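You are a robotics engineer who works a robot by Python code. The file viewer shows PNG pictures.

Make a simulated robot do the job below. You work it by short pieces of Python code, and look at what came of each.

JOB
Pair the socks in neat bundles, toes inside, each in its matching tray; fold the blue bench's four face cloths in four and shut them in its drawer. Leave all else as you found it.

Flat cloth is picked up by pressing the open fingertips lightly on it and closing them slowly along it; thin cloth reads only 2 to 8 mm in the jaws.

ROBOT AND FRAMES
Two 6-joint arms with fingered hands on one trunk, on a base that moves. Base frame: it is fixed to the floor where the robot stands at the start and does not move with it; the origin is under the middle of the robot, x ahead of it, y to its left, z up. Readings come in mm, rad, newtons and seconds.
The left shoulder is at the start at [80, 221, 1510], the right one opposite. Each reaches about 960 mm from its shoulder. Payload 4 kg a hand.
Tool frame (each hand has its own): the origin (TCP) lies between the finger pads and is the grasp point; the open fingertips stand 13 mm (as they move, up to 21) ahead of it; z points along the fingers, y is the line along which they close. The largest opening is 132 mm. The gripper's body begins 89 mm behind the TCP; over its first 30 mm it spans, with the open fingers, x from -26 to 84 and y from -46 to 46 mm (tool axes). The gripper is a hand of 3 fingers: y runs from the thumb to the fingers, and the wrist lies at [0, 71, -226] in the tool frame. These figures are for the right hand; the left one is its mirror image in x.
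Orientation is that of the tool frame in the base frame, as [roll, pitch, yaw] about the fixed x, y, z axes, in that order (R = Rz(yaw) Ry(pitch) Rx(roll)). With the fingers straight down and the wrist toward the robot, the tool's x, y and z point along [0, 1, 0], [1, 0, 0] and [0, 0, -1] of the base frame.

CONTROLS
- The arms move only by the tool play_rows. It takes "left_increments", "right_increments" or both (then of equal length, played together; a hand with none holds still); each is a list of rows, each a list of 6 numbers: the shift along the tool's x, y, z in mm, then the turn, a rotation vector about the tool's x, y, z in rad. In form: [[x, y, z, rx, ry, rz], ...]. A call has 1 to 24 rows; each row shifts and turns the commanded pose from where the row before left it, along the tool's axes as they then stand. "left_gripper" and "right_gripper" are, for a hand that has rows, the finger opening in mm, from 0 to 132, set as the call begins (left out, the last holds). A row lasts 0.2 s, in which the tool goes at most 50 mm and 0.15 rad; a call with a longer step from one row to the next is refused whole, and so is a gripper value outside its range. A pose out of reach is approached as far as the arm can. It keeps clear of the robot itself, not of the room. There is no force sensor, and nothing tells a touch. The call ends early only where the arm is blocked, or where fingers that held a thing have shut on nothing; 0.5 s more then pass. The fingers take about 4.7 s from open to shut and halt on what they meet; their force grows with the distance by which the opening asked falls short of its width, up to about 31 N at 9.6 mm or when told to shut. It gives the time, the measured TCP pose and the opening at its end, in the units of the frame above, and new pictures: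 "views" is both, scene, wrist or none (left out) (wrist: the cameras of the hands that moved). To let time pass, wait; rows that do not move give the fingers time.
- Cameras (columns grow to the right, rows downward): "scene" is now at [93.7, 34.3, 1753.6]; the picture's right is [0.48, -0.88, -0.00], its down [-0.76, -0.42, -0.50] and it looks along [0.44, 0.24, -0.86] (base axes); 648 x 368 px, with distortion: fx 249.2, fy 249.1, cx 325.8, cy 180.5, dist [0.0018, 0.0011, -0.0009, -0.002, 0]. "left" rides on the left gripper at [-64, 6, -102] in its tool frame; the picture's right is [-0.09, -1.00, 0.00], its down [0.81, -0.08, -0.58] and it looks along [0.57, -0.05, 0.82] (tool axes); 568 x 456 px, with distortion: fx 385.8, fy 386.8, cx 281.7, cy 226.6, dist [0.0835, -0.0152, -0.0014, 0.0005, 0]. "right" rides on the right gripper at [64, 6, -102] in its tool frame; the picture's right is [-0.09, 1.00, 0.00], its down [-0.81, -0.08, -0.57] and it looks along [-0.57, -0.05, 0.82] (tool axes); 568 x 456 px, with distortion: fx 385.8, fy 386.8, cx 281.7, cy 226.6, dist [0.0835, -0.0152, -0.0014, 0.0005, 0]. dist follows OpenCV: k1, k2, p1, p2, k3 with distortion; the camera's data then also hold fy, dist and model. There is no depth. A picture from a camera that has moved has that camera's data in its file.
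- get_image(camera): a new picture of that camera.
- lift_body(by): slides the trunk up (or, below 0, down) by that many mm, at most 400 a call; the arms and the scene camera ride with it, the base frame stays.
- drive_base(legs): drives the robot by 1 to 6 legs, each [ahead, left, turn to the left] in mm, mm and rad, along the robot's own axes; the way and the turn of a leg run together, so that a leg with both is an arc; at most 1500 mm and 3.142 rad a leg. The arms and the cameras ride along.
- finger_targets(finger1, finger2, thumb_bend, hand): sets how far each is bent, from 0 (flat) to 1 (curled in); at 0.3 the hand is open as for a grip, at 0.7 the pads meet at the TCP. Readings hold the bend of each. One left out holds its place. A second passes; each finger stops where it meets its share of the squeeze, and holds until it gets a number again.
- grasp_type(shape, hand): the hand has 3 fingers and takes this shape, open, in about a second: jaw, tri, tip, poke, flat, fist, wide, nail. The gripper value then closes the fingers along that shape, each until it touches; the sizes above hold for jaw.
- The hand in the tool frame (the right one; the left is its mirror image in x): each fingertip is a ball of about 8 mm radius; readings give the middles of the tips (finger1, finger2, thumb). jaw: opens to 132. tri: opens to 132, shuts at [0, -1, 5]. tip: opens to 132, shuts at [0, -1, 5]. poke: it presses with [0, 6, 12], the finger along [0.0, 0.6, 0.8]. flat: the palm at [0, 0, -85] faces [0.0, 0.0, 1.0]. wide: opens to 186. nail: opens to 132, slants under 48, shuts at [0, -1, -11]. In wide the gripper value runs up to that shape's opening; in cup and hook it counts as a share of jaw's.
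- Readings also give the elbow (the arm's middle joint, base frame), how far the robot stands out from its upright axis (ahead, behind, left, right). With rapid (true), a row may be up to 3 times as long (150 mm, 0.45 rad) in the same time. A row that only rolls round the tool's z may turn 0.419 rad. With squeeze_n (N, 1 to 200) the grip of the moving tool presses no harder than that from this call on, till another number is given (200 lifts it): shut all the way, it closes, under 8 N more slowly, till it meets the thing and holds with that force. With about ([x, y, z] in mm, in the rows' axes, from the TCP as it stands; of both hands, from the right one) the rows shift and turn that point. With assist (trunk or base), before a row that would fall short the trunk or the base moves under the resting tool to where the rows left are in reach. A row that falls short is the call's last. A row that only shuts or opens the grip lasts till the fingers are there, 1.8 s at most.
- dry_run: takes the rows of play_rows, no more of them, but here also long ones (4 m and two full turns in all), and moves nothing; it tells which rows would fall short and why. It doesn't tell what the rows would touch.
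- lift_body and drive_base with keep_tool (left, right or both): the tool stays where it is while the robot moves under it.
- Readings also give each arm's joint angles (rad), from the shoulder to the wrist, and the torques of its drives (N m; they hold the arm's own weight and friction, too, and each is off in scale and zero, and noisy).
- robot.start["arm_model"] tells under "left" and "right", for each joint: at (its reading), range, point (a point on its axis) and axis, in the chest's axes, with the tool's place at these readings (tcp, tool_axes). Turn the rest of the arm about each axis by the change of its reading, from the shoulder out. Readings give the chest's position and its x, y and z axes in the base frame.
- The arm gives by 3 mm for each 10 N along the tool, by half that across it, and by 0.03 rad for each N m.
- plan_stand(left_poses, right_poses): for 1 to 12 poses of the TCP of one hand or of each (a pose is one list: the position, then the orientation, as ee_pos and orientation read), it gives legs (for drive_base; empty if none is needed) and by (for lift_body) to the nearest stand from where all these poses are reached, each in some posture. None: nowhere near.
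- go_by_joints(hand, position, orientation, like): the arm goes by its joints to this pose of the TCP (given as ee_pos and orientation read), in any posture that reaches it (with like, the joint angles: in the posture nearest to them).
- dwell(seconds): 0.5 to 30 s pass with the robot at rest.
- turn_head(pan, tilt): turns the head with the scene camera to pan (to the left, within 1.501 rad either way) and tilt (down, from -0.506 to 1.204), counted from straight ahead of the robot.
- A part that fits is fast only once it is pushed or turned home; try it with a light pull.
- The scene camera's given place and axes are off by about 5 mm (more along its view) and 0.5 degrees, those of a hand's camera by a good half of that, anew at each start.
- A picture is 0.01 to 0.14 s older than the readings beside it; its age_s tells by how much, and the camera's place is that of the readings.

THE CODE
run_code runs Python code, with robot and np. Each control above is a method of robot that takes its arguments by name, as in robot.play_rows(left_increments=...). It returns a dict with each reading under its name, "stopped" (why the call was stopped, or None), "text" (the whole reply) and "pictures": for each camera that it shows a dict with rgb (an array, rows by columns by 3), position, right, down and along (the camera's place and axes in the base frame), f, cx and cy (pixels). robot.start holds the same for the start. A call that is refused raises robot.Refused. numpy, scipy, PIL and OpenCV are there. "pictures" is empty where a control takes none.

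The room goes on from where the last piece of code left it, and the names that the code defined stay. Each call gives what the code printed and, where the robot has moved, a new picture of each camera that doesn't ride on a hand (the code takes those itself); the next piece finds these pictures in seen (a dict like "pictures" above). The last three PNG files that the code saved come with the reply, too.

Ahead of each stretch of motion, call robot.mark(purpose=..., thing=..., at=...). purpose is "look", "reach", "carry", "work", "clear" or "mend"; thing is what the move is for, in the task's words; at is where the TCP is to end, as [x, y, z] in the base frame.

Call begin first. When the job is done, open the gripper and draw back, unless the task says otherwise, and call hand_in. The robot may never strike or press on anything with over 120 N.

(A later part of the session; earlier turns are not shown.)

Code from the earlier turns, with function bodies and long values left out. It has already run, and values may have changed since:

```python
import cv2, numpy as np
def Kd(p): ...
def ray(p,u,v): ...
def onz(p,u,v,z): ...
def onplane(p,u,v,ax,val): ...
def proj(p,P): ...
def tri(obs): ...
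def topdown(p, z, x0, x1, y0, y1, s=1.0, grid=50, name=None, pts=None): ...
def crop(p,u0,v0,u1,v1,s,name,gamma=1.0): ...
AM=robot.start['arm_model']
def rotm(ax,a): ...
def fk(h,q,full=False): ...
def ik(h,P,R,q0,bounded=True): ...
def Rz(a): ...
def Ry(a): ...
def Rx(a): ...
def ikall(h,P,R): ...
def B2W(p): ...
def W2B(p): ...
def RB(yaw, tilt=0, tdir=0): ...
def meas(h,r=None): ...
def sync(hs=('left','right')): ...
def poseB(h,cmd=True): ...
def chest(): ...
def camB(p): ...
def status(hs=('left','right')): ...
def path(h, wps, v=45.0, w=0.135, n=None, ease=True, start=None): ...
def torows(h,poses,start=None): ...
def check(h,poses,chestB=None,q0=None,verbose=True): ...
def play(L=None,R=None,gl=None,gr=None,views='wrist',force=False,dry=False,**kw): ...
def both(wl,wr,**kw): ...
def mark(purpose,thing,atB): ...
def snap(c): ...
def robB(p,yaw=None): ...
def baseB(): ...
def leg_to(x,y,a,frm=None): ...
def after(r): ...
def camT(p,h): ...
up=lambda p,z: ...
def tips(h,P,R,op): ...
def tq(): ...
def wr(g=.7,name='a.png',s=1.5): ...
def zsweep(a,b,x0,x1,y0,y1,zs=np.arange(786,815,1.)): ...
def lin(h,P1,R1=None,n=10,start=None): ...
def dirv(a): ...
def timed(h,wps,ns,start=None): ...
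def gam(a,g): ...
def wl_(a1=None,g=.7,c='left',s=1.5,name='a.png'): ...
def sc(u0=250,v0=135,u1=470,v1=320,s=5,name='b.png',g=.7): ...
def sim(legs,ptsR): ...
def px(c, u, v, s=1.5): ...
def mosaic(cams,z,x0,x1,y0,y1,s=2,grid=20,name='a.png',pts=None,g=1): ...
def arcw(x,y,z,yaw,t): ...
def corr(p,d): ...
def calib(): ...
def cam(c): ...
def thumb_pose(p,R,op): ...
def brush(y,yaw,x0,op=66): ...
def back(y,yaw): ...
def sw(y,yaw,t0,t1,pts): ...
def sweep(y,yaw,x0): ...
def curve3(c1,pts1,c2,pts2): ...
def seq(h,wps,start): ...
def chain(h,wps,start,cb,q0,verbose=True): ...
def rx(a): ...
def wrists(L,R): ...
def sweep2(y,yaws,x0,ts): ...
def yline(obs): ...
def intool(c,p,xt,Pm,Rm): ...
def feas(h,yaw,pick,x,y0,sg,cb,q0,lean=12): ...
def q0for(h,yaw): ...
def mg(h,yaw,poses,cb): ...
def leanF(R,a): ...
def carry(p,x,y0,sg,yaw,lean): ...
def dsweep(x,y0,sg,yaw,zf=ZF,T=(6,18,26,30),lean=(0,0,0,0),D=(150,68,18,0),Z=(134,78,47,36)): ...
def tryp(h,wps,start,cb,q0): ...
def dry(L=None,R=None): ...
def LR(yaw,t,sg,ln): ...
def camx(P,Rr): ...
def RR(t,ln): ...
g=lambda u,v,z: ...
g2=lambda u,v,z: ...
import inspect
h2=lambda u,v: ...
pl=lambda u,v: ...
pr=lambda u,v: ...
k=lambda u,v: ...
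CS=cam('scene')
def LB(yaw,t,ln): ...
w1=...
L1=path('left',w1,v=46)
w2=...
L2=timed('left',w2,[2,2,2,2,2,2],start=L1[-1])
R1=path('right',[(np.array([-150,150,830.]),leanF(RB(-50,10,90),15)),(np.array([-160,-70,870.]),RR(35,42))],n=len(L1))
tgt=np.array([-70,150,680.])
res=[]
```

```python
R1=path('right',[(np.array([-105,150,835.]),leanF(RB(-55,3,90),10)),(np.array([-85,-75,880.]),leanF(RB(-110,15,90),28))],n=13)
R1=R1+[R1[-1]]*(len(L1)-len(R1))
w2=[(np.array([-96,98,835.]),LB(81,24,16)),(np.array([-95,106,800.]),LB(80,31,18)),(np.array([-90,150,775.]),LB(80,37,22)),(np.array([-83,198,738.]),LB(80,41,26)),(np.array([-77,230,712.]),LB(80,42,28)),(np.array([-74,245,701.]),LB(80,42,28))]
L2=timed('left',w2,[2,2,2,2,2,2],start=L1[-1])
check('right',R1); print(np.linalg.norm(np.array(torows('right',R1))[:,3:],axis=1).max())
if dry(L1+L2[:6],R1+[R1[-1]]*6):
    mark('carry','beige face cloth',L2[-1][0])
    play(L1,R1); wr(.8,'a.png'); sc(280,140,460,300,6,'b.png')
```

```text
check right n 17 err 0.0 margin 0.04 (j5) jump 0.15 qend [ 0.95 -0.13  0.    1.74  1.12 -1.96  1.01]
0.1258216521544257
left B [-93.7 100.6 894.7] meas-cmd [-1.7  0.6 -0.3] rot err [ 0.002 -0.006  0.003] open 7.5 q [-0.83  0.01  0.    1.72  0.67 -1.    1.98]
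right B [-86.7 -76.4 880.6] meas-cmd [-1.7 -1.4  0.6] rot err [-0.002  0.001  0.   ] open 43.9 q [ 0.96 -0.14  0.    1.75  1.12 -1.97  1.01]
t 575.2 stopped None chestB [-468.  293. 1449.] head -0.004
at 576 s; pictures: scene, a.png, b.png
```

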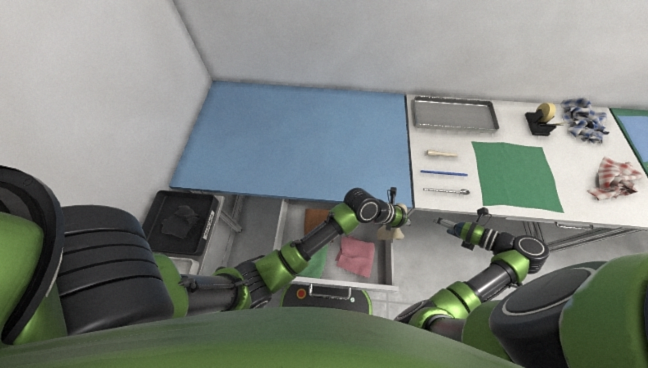

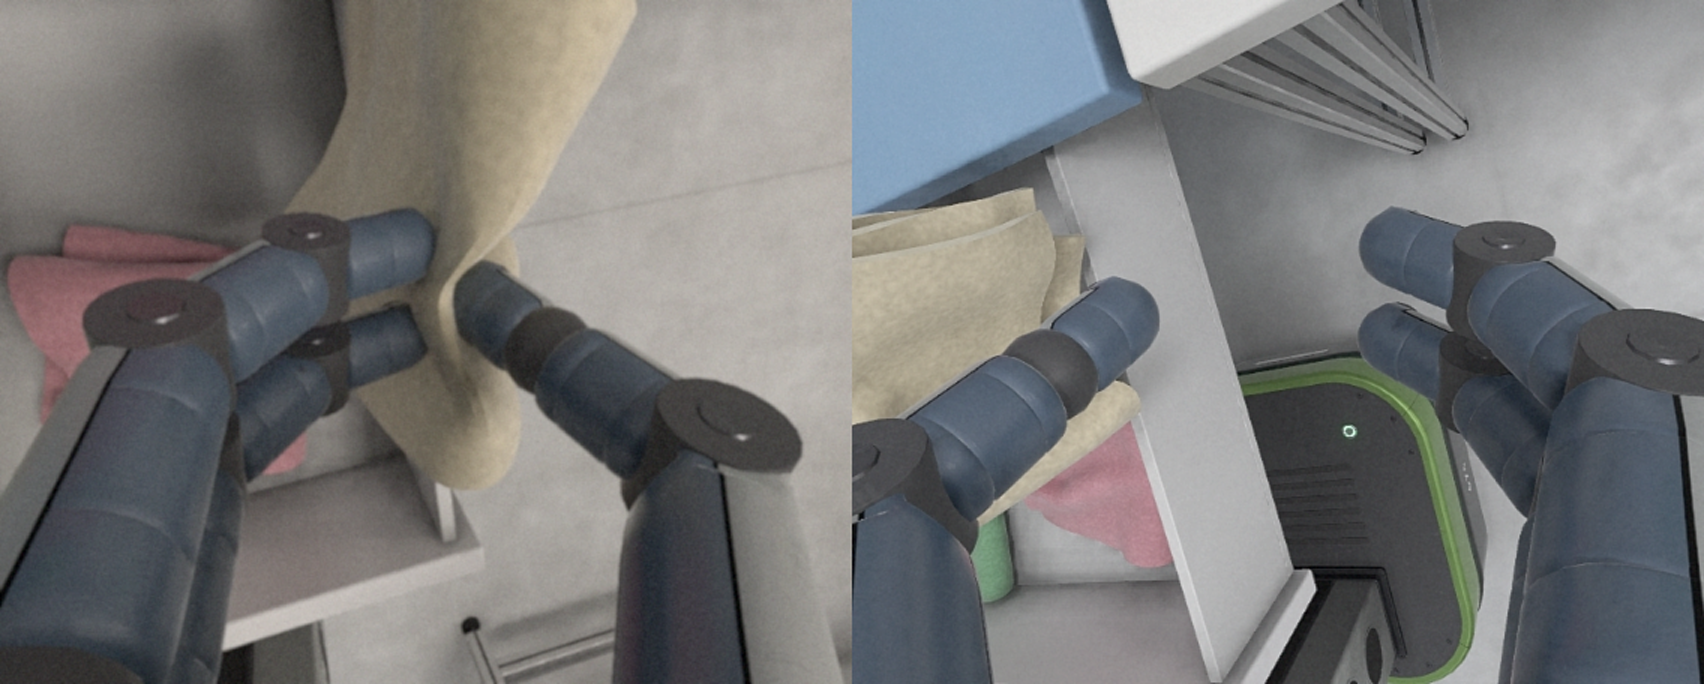

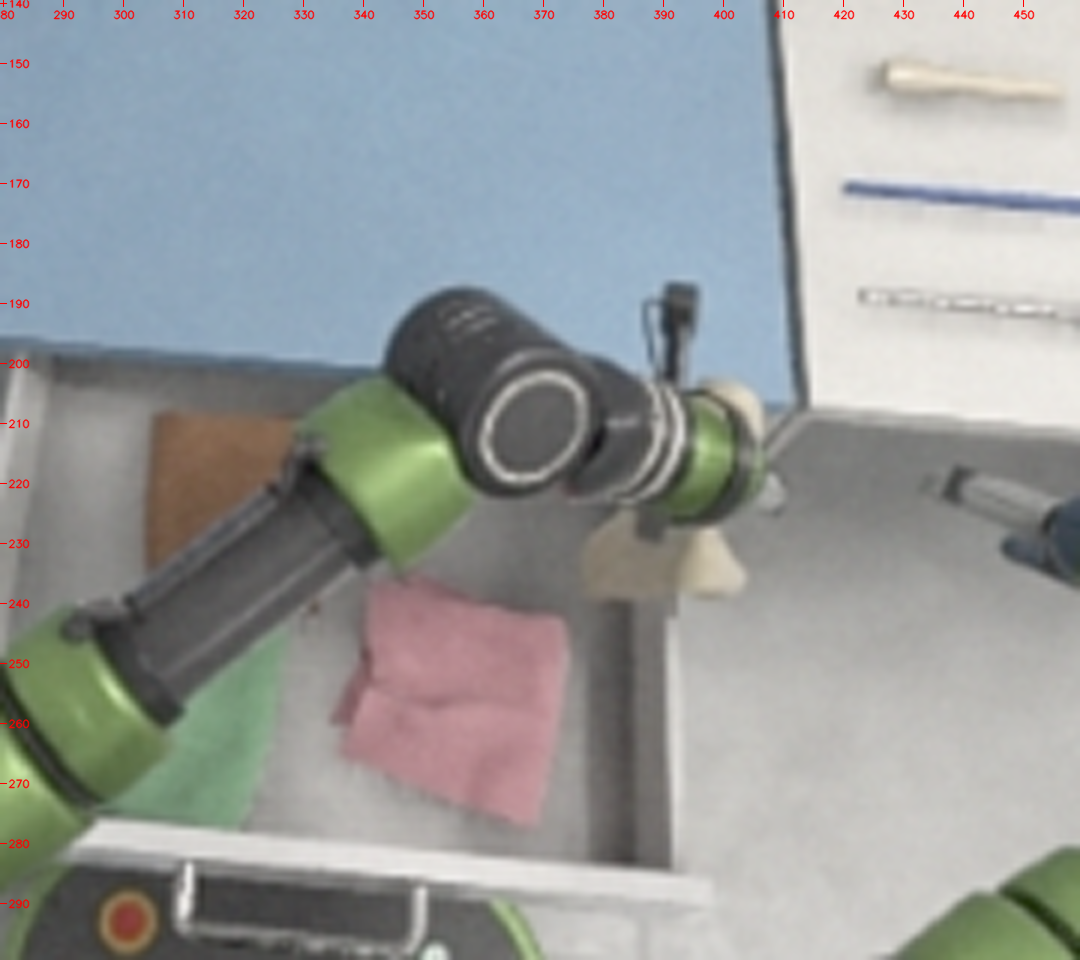

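```python
CR=cam('right'); CS=cam('scene'); CL=cam('left')
print('trail near',tri([(CR,*pr(1138,398)),(CS,403,236.5)]))
Pp=poseB('left',False)[0]
def onsph(c,u,v,P0,rad):
    o,r=ray(c,u,v); b=(P0-o)@r; q=rad**2-((P0-o)@(P0-o)-b*b)
    return [np.round(o+r*(b+s*np.sqrt(max(q,0)))) for s in (-1,1)],round(float(np.sqrt(max(rad**2-q,0))))
for nm,p in [('far1',(1033,188)),('far2',(1042,210)),('far3',(1083,238)),('near',(1140,400))]:
    print(nm,onsph(CR,*pr(*p),Pp,135),[np.round(onz(CR,*pr(*p),z)) for z in (790,770)])
print('lead near',[np.round(onz(CS,377,236,z)) for z in (800,780)])
crop(CR,0,100,260,380,4,'a.png',gamma=.9)
```

```text
trail near (array([-116.606,   37.965,  790.456]), [array([1.3, 1.5]), array([-0.1, -0.3])])
far1 ([array([-43., -23., 875.]), array([-18.,  57., 792.])], 121) [array([-17.,  59., 790.]), array([-11.,  79., 770.])]
far2 ([array([-49., -25., 877.]), array([-25.,  64., 784.])], 118) [array([-27.,  58., 790.]), array([-22.,  78., 770.])]
far3 ([array([-57., -26., 867.]), array([-42.,  49., 781.])], 122) [array([-43.,  42., 790.]), array([-40.,  59., 770.])]
near ([array([-100.,  -32.,  872.]), array([-120.,   55.,  770.])], 117) [array([-117.,   38.,  790.]), array([-121.,   56.,  770.])]
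lead near [array([-128.,  134.,  800.]), array([-123.,  130.,  780.])]
at 576 s; pictures: a.png
```

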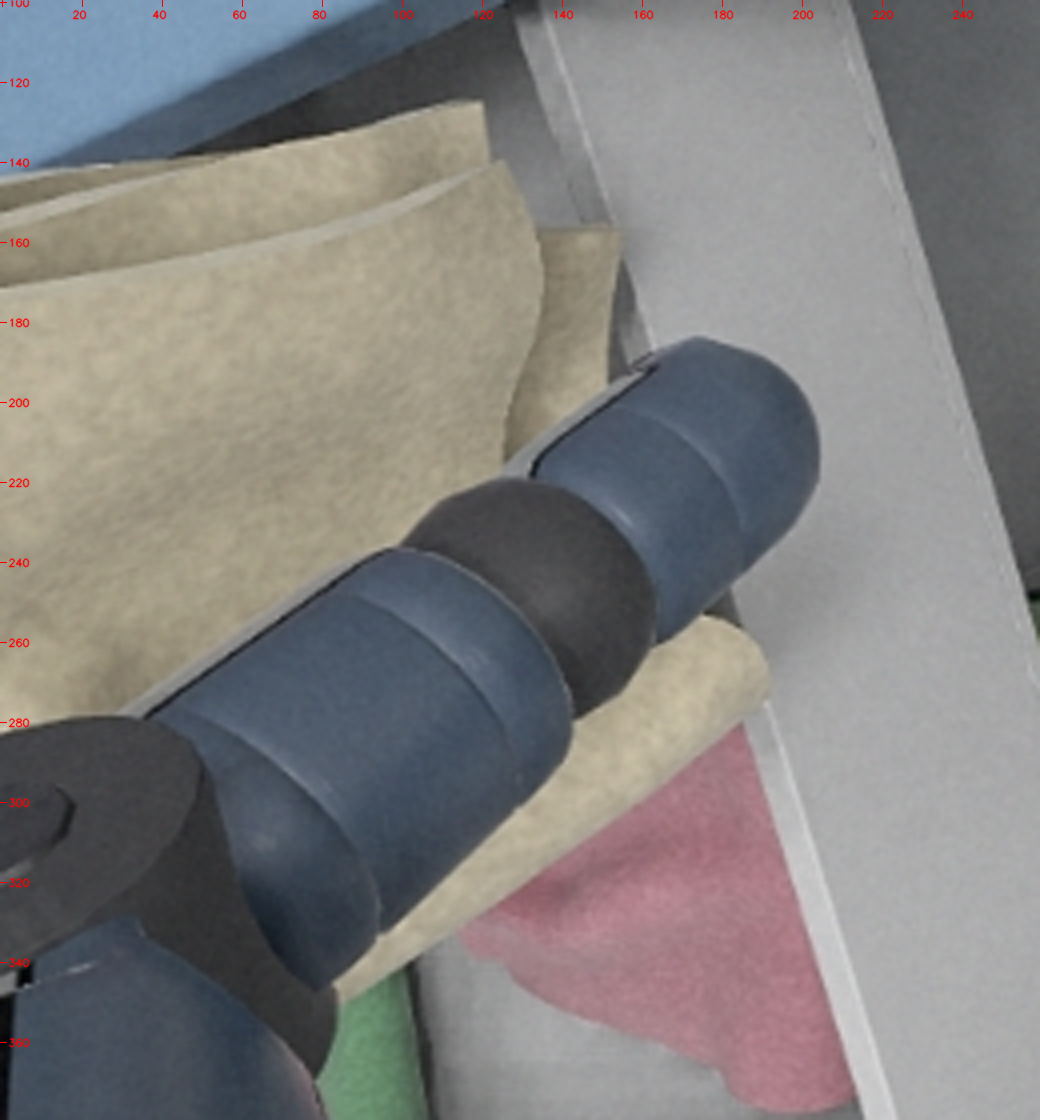

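```python
w2=[(np.array([-95,40,890.]),LB(82,25,15)),(np.array([-97,22,850.]),LB(81,32,16)),(np.array([-95,72,815.]),LB(80,38,18)),(np.array([-91,130,785.]),LB(80,42,22)),(np.array([-84,185,742.]),LB(80,43,26)),(np.array([-77,226,713.]),LB(80,43,28)),(np.array([-74,247,701.]),LB(80,42,28))]
L2=timed('left',w2,[3,2,2,2,2,2,2])
Rp=(np.array([-85,-150,890.]),leanF(RB(-115,8,90),28))
R2=timed('right',[Rp],[3]); R2=R2+[R2[-1]]*(len(L2)-3)
check('left',L2); check('right',R2)
print(np.linalg.norm(np.array(torows('left',L2))[:,:3],axis=1).max())
if dry(L2,R2):
    mark('work','beige face cloth',L2[-1][0])
    play(L2,R2); wr(.8,'a.png'); sc(290,180,420,295,9,'b.png')
```

```text
check left n 15 err 0.0 margin 0.67 (j5) jump 0.20 qend [-0.22  0.07  0.    0.77  1.5  -1.34  0.38]
 check right n 15 err 0.0 margin 0.05 (j5) jump 0.03 qend [ 1.04 -0.05  0.    1.71  1.08 -1.94  1.04]
36.048750649844976
left B [-75.8 248.4 701.2] meas-cmd [-1.8  1.4  0.2] rot err [ 0.    -0.001  0.002] open 7.5 q [-0.22  0.06  0.    0.8   1.5  -1.34  0.39]
right B [ -86.9 -150.9  890.6] meas-cmd [-1.9 -0.9  0.6] rot err [ 0.002 -0.002 -0.003] open 43.9 q [ 1.06 -0.05  0.    1.71  1.08 -1.95  1.03]
t 579.5 stopped None chestB [-468.  293. 1449.] head -0.004
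at 580 s; pictures: scene, a.png, b.png
```

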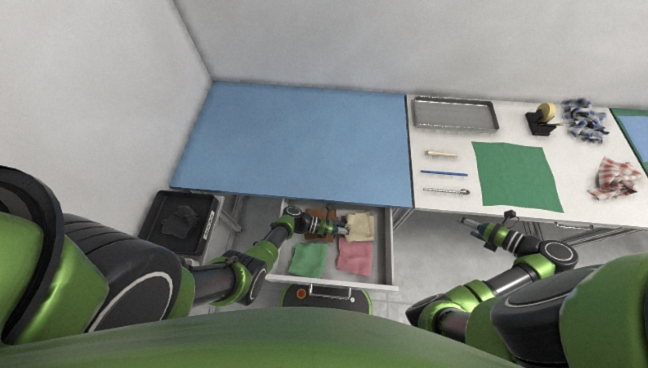

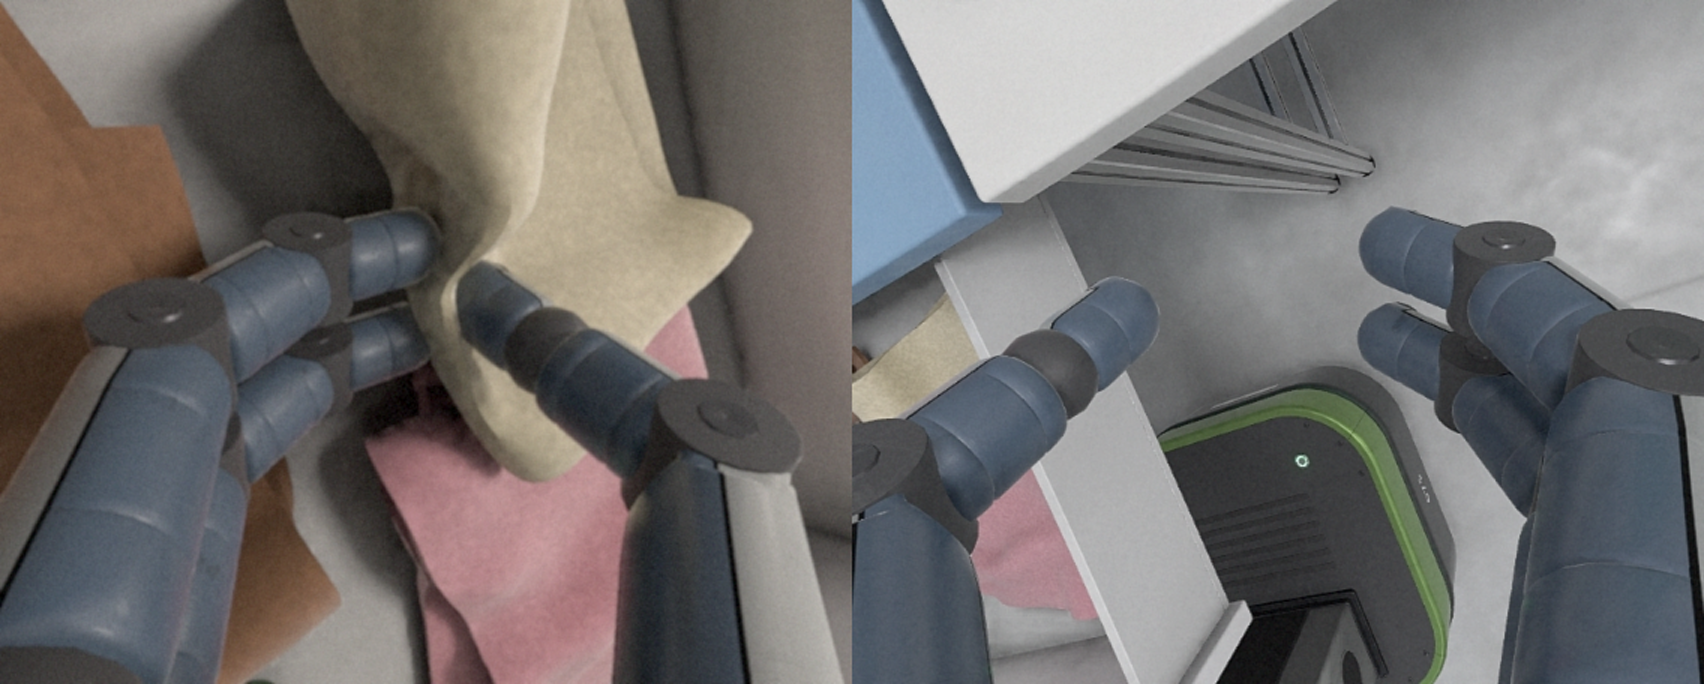

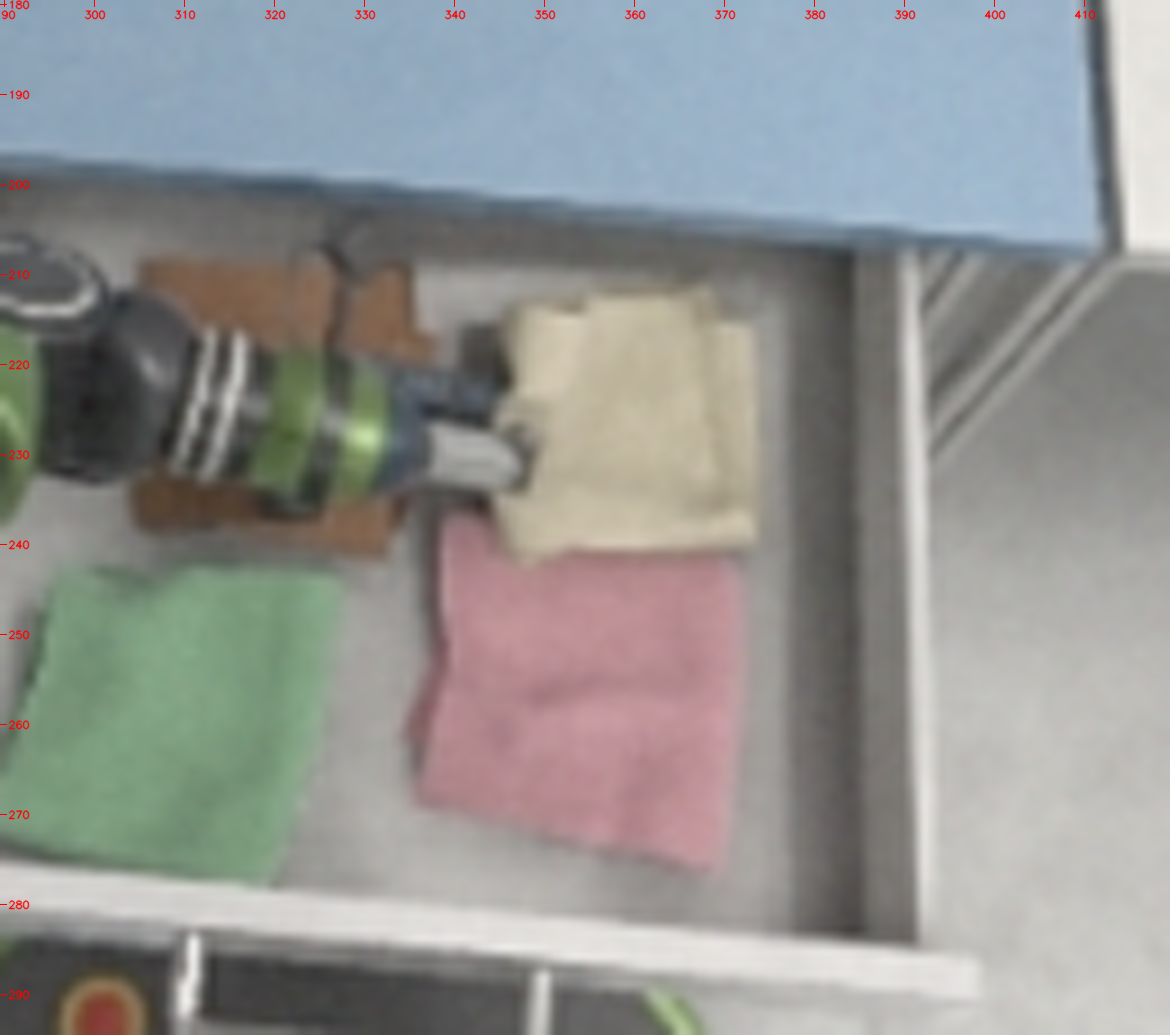

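```python
P,Rr=poseB('left')
L=timed('left',[(P,Rr),(P+[0,7,12],Rr),(np.array([-78,245,755.]),LB(78,26,28)),(np.array([-62,205,800.]),LB(70,0,28))],[3,2,3,4])
for p_,r_ in L[2::2]: print(np.round(p_),camx(p_,r_))
mark('clear','beige face cloth',L[-1][0])
if dry(L):
    play(L,gl=34); CB1=cam('left'); wl_(None,.8,'left',2); sc(290,180,420,295,9,'b.png')
```

```text
[-74. 247. 701.] [array([-19., 295., 801.]), array([-26., 316., 823.])]
[-74. 254. 713.] [array([-19., 302., 813.]), array([-26., 323., 835.])]
[-77. 249. 740.] [array([-28., 283., 849.]), array([-38., 299., 874.])]
[-77. 239. 767.] [array([-35., 252., 883.]), array([-46., 263., 910.])]
[-68. 218. 790.] [array([-34., 207., 908.]), array([-47., 210., 936.])]
left B [-63.8 206.2 800.4] meas-cmd [-1.8  1.2  0.4] rot err [0.002 0.002 0.001] open 33.0 q [-0.78 -0.1   0.    1.6   0.39 -0.93  1.7 ]
t 583.3 stopped None chestB [-468.  293. 1449.] head -0.004
at 583 s; pictures: scene, a.png, b.png
```

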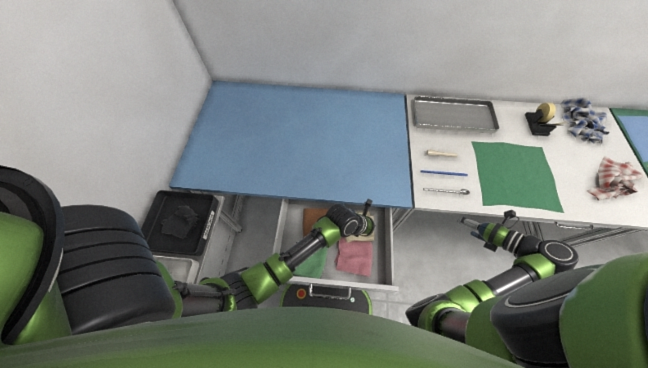

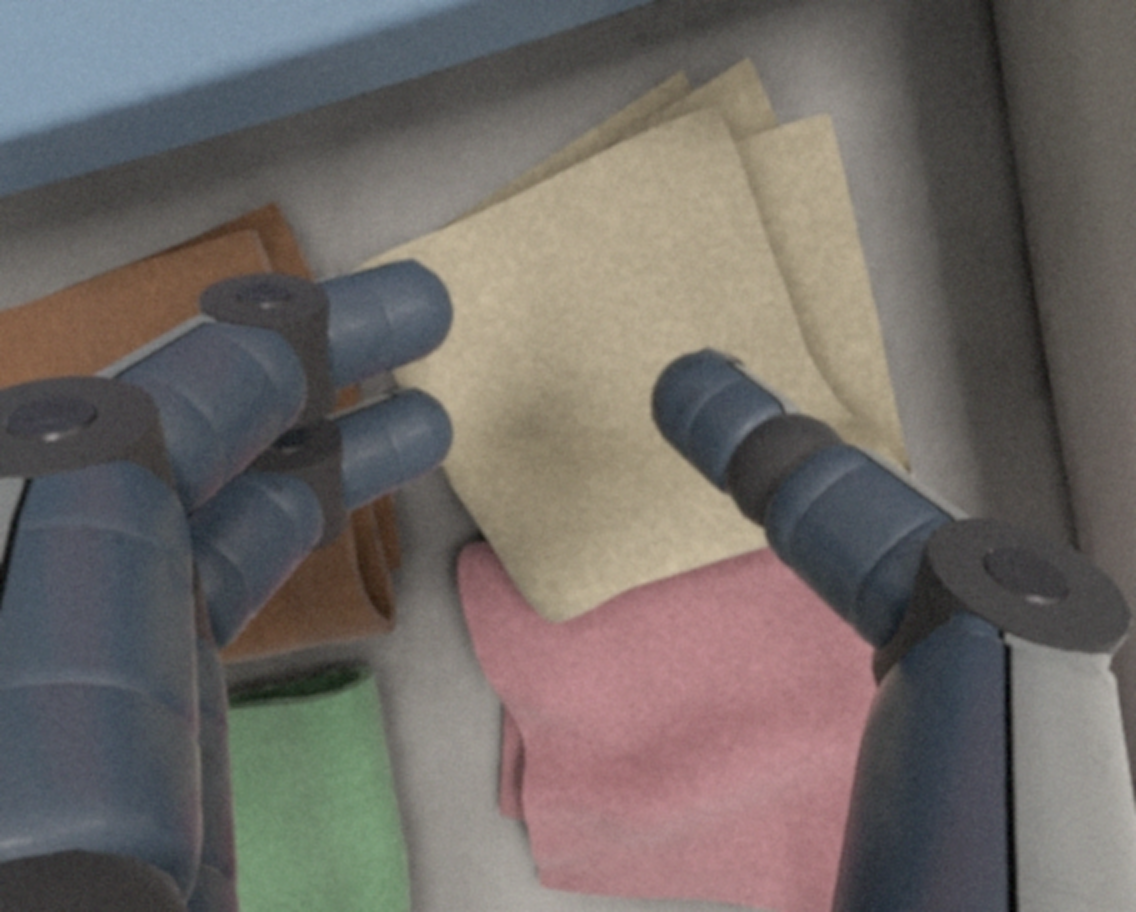

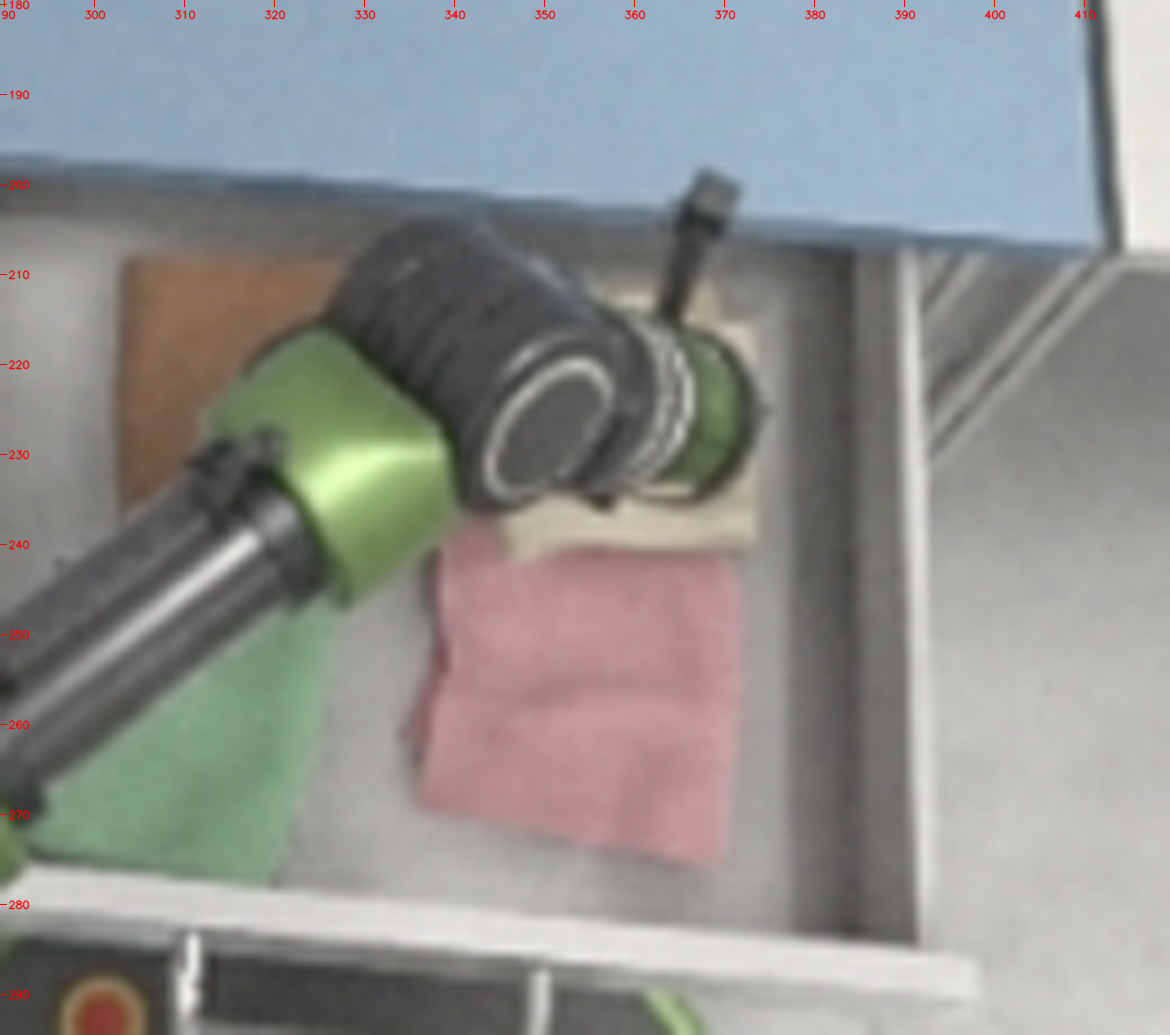

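```python
snap('left'); CB1=cam('left')
B=[onz(CB1,*h2(*p),z) for p,z in [((716,110),680),((683,71),674),((749,59),670),((830,115),667)]]
print(np.round(B)); print(np.round([[np.linalg.norm((a-b)[:2]) for a in B] for b in B]))
print('brown',[np.round(onz(CB1,*h2(*p),z)) for p,z in [((255,230),680),((273,205),670),((392,628),676),((400,565),668),((225,660),680)]])
print('beige fold',[np.round(onz(CB1,*h2(*p),z)) for p,z in [((370,260),680),((560,620),690),((908,468),680)]])
crop(CB1,40,80,230,350,4,'a.png',gamma=.6)
mosaic([CB1],674,-290,50,70,440,s=3,grid=20,name='b.png',g=.7)
```

```text
[[  5. 158. 680.]
 [ 19. 164. 674.]
 [ 18. 145. 670.]
 [ -3. 124. 667.]]
[[ 0. 16. 19. 34.]
 [16.  0. 19. 45.]
 [19. 19.  0. 29.]
 [34. 45. 29.  0.]]
brown [array([  7., 303., 680.]), array([ 16., 300., 670.]), array([-129.,  296.,  676.]), array([-110.,  291.,  668.]), array([-127.,  355.,  680.])]
beige fold [array([-10., 269., 680.]), array([-133.,  236.,  690.]), array([-109.,  124.,  680.])]
at 583 s; pictures: a.png, b.png
```

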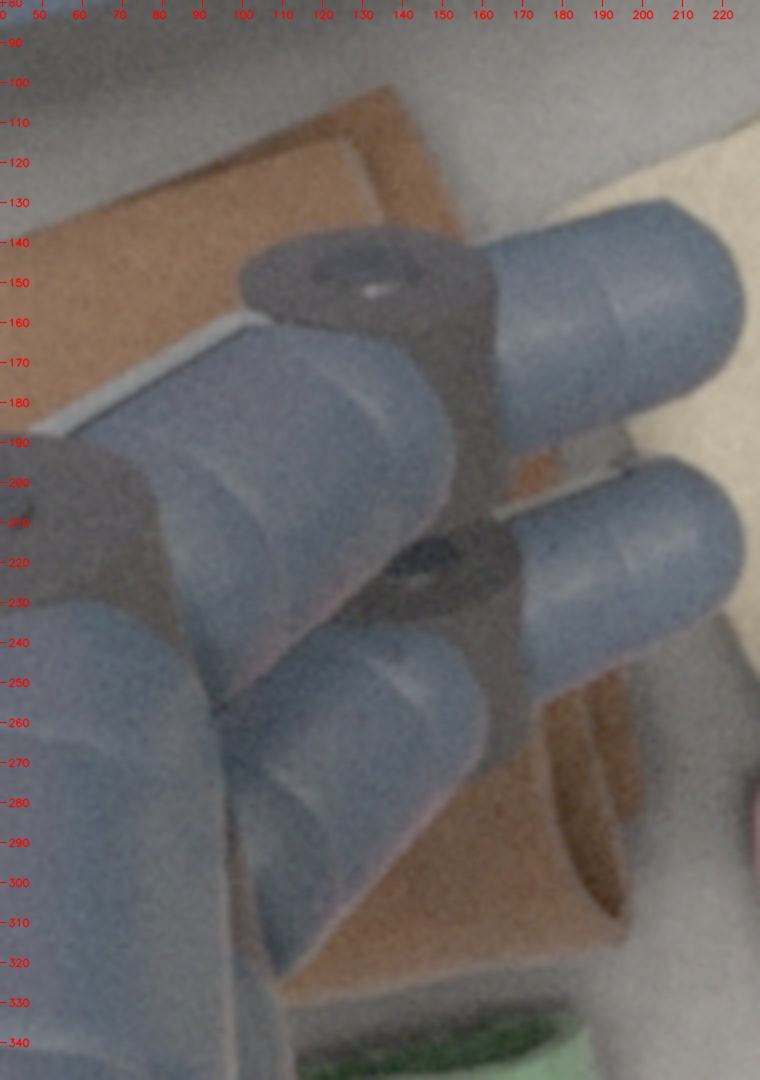

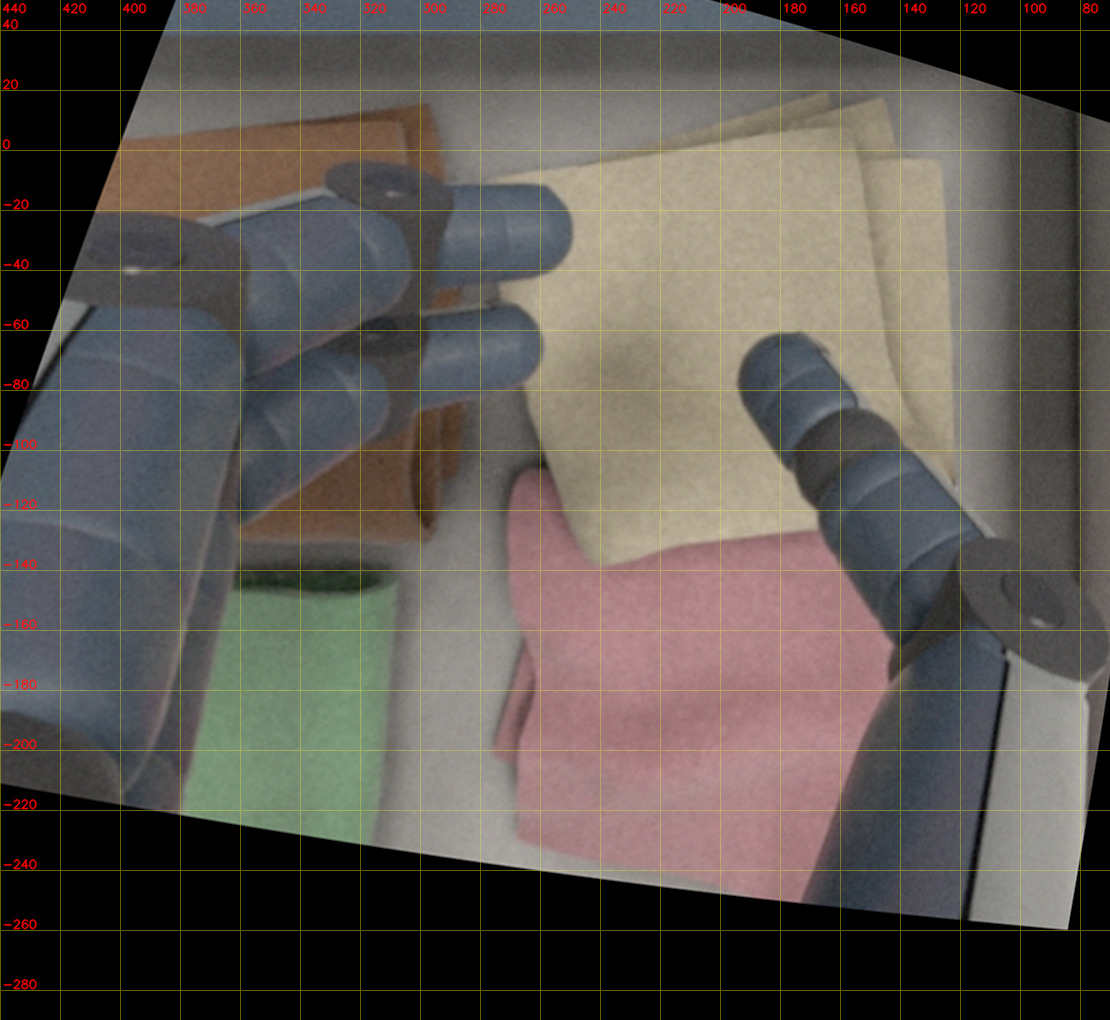

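```python
push=[(np.array([x,286,714.]),RB(0,80)) for x in np.linspace(-365,14,12)]
q0=np.array([-.3,-.6,0,1.6,0.5,0.5,0.])
for bx,by in [(-607,311),(-590,311),(-600,293)]:
    for cz in (1449,1420,1389):
        print(bx,by,cz,end=' ')
        best=None
        S=path('right',[(np.array([-300,100,870.]),leanF(RB(-55,0),45)),(np.array([-372,270,785.]),RB(-5,68)),push[0]],start=(poseB('right')[0]+[bx+469,by-292,cz-1449],poseB('right')[1]))
        check('right',S+push,chestB=(bx,by,cz,0))
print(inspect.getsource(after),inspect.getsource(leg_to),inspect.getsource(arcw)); print(baseB())
```

```text
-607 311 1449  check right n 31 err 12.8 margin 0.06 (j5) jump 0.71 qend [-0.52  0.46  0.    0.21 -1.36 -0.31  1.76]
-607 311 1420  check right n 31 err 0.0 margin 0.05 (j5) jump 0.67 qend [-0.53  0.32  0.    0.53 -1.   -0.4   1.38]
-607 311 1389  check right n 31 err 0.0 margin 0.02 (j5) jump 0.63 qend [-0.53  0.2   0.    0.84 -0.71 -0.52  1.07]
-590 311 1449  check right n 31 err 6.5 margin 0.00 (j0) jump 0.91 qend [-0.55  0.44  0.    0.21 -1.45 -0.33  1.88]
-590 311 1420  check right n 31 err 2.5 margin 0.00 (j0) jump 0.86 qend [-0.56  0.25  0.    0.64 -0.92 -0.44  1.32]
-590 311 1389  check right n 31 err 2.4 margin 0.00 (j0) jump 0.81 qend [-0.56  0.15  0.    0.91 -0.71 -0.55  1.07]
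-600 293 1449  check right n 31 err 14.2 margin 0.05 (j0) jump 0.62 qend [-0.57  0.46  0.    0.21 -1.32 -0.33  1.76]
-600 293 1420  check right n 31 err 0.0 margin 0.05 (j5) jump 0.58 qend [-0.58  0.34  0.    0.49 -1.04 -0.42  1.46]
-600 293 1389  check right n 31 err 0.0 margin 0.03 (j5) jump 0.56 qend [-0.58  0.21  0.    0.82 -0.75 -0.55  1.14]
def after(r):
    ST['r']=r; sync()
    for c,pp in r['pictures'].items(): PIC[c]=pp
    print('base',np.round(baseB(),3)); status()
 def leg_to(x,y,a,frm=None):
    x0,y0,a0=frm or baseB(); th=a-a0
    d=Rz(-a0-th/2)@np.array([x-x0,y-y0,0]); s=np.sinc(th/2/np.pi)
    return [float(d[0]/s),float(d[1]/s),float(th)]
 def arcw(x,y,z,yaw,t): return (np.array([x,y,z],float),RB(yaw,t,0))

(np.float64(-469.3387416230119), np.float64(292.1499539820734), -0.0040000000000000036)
at 583 s; pictures: none, as the robot has not moved
```

```python
Rs=path('right',[(np.array([-150,60,900.]),leanF(RB(-60,0),42)),(np.array([-232,255,850.]),RB(-3,68))],w=.14)
Ls=path('left',[(np.array([-70,330,880.]),LB(60,0,26)),(np.array([-110,570,950.]),LB(45,0,25))],n=11)
Ls=Ls+[Ls[-1]]*(len(Rs)-len(Ls))
check('right',Rs); check('left',Ls); print(len(Rs),wrists(Ls,Rs))
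print(min(min(t[2] for t in tips('right',p,r,60)) for p,r in Rs))
print(dry(Ls,Rs))
```

```text
check right n 17 err 0.0 margin 0.05 (j5) jump 0.50 qend [-1.7  -0.5   0.    1.88 -0.49 -1.43  1.81]
 check left n 17 err 26.5 margin 0.00 (j5) jump 0.17 qend [ 0.41 -0.41  0.    2.3   0.44 -2.01  0.47]
17 481.6255049236698
812.390959554935
left hand would fall short: row 9, 10, 11 (row 9: joint 5 at its end (1 is at the shoulder); short by 13.0 mm and 0.017 rad; the last pose is in reach with the trunk moved by 100.0 mm; with assist the robot looks for a place from which the rows are in reach)
right hand would fall short: row 5, 6, 7, 8, 9, 10, 11, 12, 13, 14, 15, 16, 17 (row 5: the arm would meet the robot's body; short by 7.0 mm and 0.035 rad; another posture of the arm reaches the last pose; with assist the robot looks for a place from which the rows are in reach)
left fingertips at the last pose, as now bent (base frame): [[621.0, 660.0, 957.0], [608.0, 678.0, 950.0], [577.0, 639.0, 939.0]]
right fingertips at the last pos
False
at 583 s; pictures: scene
```

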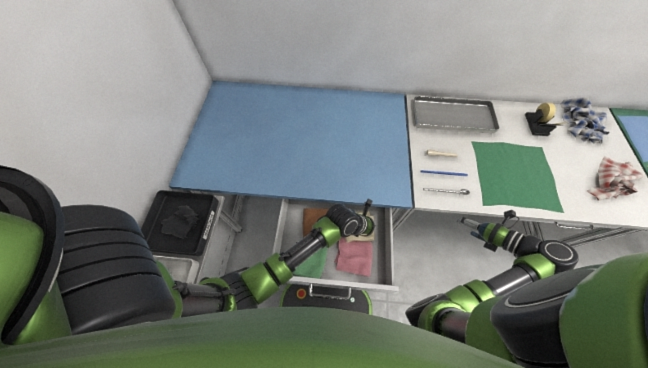

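```python
Ls=path('left',[(np.array([-55,330,880.]),LB(60,0,28)),(np.array([-40,570,930.]),LB(45,0,32))],n=11)
check('left',Ls); print('left',dry(Ls))
for mid,end in [(((-60,20,900),-95,28),((-120,200,895),-45,42)),(((-40,20,900),-95,28),((-90,200,895),-45,42)),(((-70,20,890),-90,25),((-150,220,885),-35,48)),(((-20,20,900),-95,28),((-60,200,895),-45,42))]:
    Rs=path('right',[(np.array(mid[0],float),leanF(RB(mid[1],0),mid[2])),(np.array(end[0],float),leanF(RB(end[1],0),end[2]))],w=.14)
    n=max(len(Rs),len(Ls)); a={'right_increments':torows('right',Rs+[Rs[-1]]*(n-len(Rs))),'left_increments':torows('left',Ls+[Ls[-1]]*(n-len(Ls)))}
    print(mid,end,len(Rs),robot.dry_run(**a)['text'][:160].replace('\n',' '))
```

```text
check left n 11 err 0.0 margin 0.00 (j5) jump 0.16 qend [ 0.38 -0.22  0.    2.11  0.5  -2.01  0.46]
left True
((-60, 20, 900), -95, 28) ((-120, 200, 895), -45, 42) 12 right hand would fall short: row 6, 7, 8, 9, 10, 11, 12 (row 6: the arm would meet the robot's body; short by 12.0 mm and 0.052 rad; the last pose is in reach w
((-40, 20, 900), -95, 28) ((-90, 200, 895), -45, 42) 12 every row is in reach left fingertips at the last pose, as now bent (base frame): [[690.0, 650.0, 940.0], [677.0, 668.0, 931.0], [648.0, 628.0, 917.0]] right fi
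((-70, 20, 890), -90, 25) ((-150, 220, 885), -35, 48) 13 right hand would fall short: row 6, 7, 8, 9, 10, 11, 12, 13 (row 6: the arm would meet the robot's body; short by 12.0 mm and 0.052 rad; the last pose is in rea
((-20, 20, 900), -95, 28) ((-60, 200, 895), -45, 42) 12 every row is in reach left fingertips at the last pose, as now bent (base frame): [[690.0, 650.0, 940.0], [677.0, 668.0, 931.0], [648.0, 628.0, 917.0]] right fi
at 583 s; pictures: scene
```

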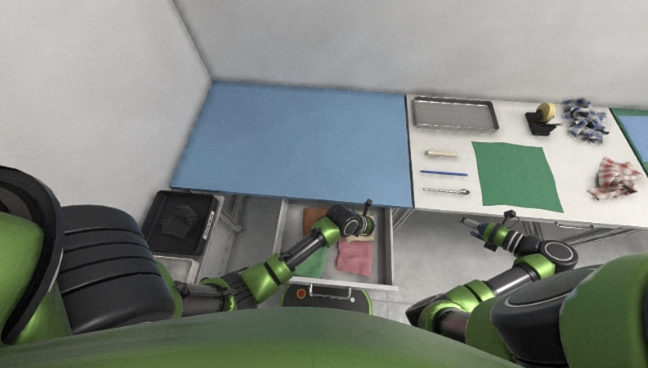

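```python
Ls=path('left',[(np.array([-55,330,875.]),LB(66,0,29)),(np.array([-30,570,925.]),LB(60,0,34))],n=12)
Rs=path('right',[(np.array([-40,20,900.]),leanF(RB(-95,0),28)),(np.array([-90,200,895.]),leanF(RB(-45,0),42))],w=.14)
check('left',Ls)
if dry(Ls,Rs):
    mark('reach','drawer',[-324,286,714])
    play(Ls,Rs,gl=60,gr=40); wr(.75,'a.png'); CF1=cam('right'); sc(270,180,420,300,8,'b.png')
```

```text
check left n 12 err 0.0 margin 0.13 (j5) jump 0.14 qend [ 0.43 -0.24  0.    2.08  0.65 -1.87  0.63]
left B [-32.2 570.9 925.7] meas-cmd [-2.2  0.9  0.7] rot err [-0.002  0.001 -0.001] open 59.2 q [ 0.44 -0.25  0.    2.09  0.65 -1.88  0.63]
right B [-91.8 198.7 895.1] meas-cmd [-1.8 -1.3  0.1] rot err [ 0.001 -0.007  0.002] open 39.1 q [-0.4  -0.5   0.    2.16  0.38 -1.31  0.96]
t 587.1 stopped None chestB [-469.  294. 1449.] head -0.004
at 587 s; pictures: scene, a.png, b.png
```

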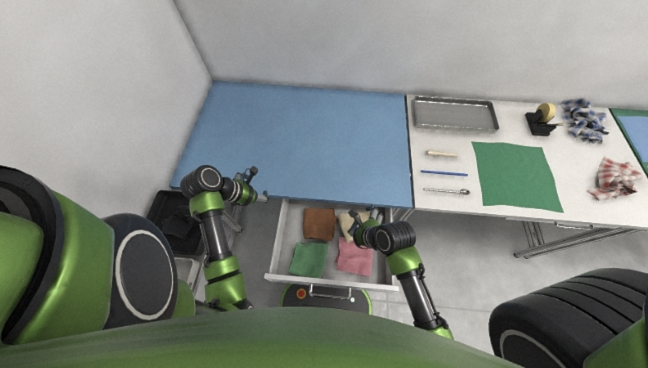

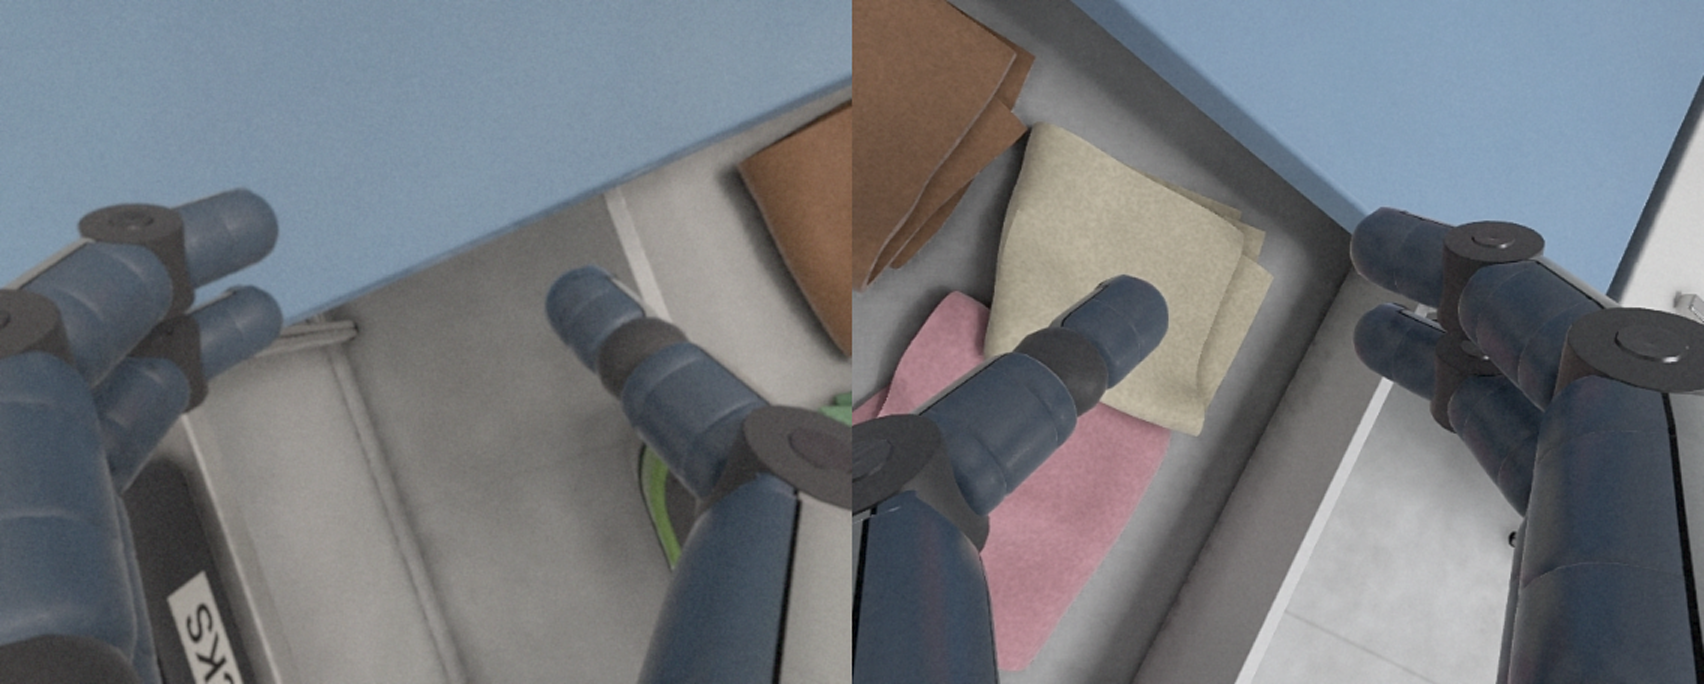

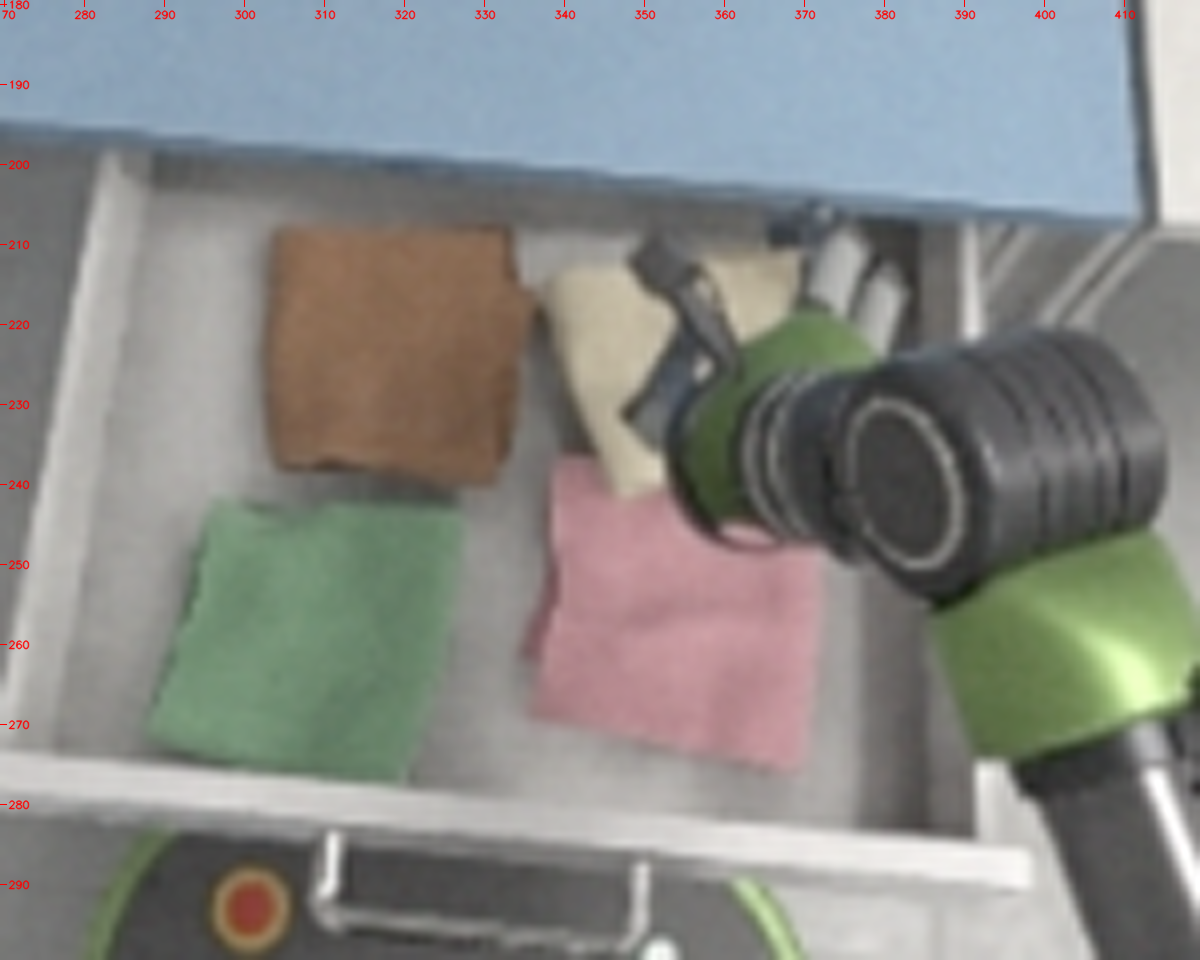

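```python
mark('reach','drawer',[-324,286,714])
r=robot.drive_base(legs=[leg_to(-607,311,0)]); after(r)
r=robot.lift_body(by=-60); after(r)
Rs=path('right',[(np.array([-318,245,835.]),RB(-25,55)),(np.array([-372,275,785.]),RB(-5,68)),(np.array([-368,285,720.]),RB(0,77))],w=.14)
check('right',Rs); print(len(Rs))
for p_,r_ in Rs: print(np.round(p_),[np.round(t) for t in tips('right',p_,r_,40)][2])
print(dry(R=Rs)); sc(250,130,420,290,7,'b.png')
```

```text
base [-606.38   311.552   -0.006]
left B [-169.4  591.3  925.6] meas-cmd [0. 0. 0.] rot err [0. 0. 0.] open 59.2 q [ 0.44 -0.25  0.    2.1   0.65 -1.87  0.63]
right B [-228.4  219.8  894.8] meas-cmd [0. 0. 0.] rot err [0. 0. 0.] open 39.1 q [-0.4  -0.49  0.    2.16  0.38 -1.32  0.96]
t 589.3 stopped None chestB [-605.  313. 1449.] head -0.006
base [-606.281  311.567   -0.006]
left B [-169.5  591.5  866.7] meas-cmd [0. 0. 0.] rot err [0. 0. 0.] open 59.2 q [ 0.44 -0.25  0.    2.1   0.65 -1.87  0.63]
right B [-229.2  219.8  835.9] meas-cmd [0. 0. 0.] rot err [0. 0. 0.] open 39.1 q [-0.4  -0.5   0.    2.16  0.37 -1.32  0.96]
t 590.5 stopped None chestB [-606.  313. 1389.] head -0.006
 check right n 9 err 0.0 margin 0.07 (j0) jump 0.28 qend [-1.79 -0.35  0.    1.47 -0.65 -1.34  2.02]
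9
[-247.  224.  836.] [-259.  243.  818.]
[-274.  231.  836.] [-287.  248.  816.]
[-302.  239.  835.] [-315.  253.  813.]
[-326.  248.  834.] [-338.  260.  809.]
[-350.  259.  822.] [-360.  267.  796.]
[-368.  269.  801.] [-376.  274.  774.]
[-372.  278.  774.] [-378.  280.  746.]
[-370.  283.  741.] [-374.  283.  712.]
[-368.  285.  720.] [-371.  285.  691.]
True
at 591 s; pictures: scene, b.png
```

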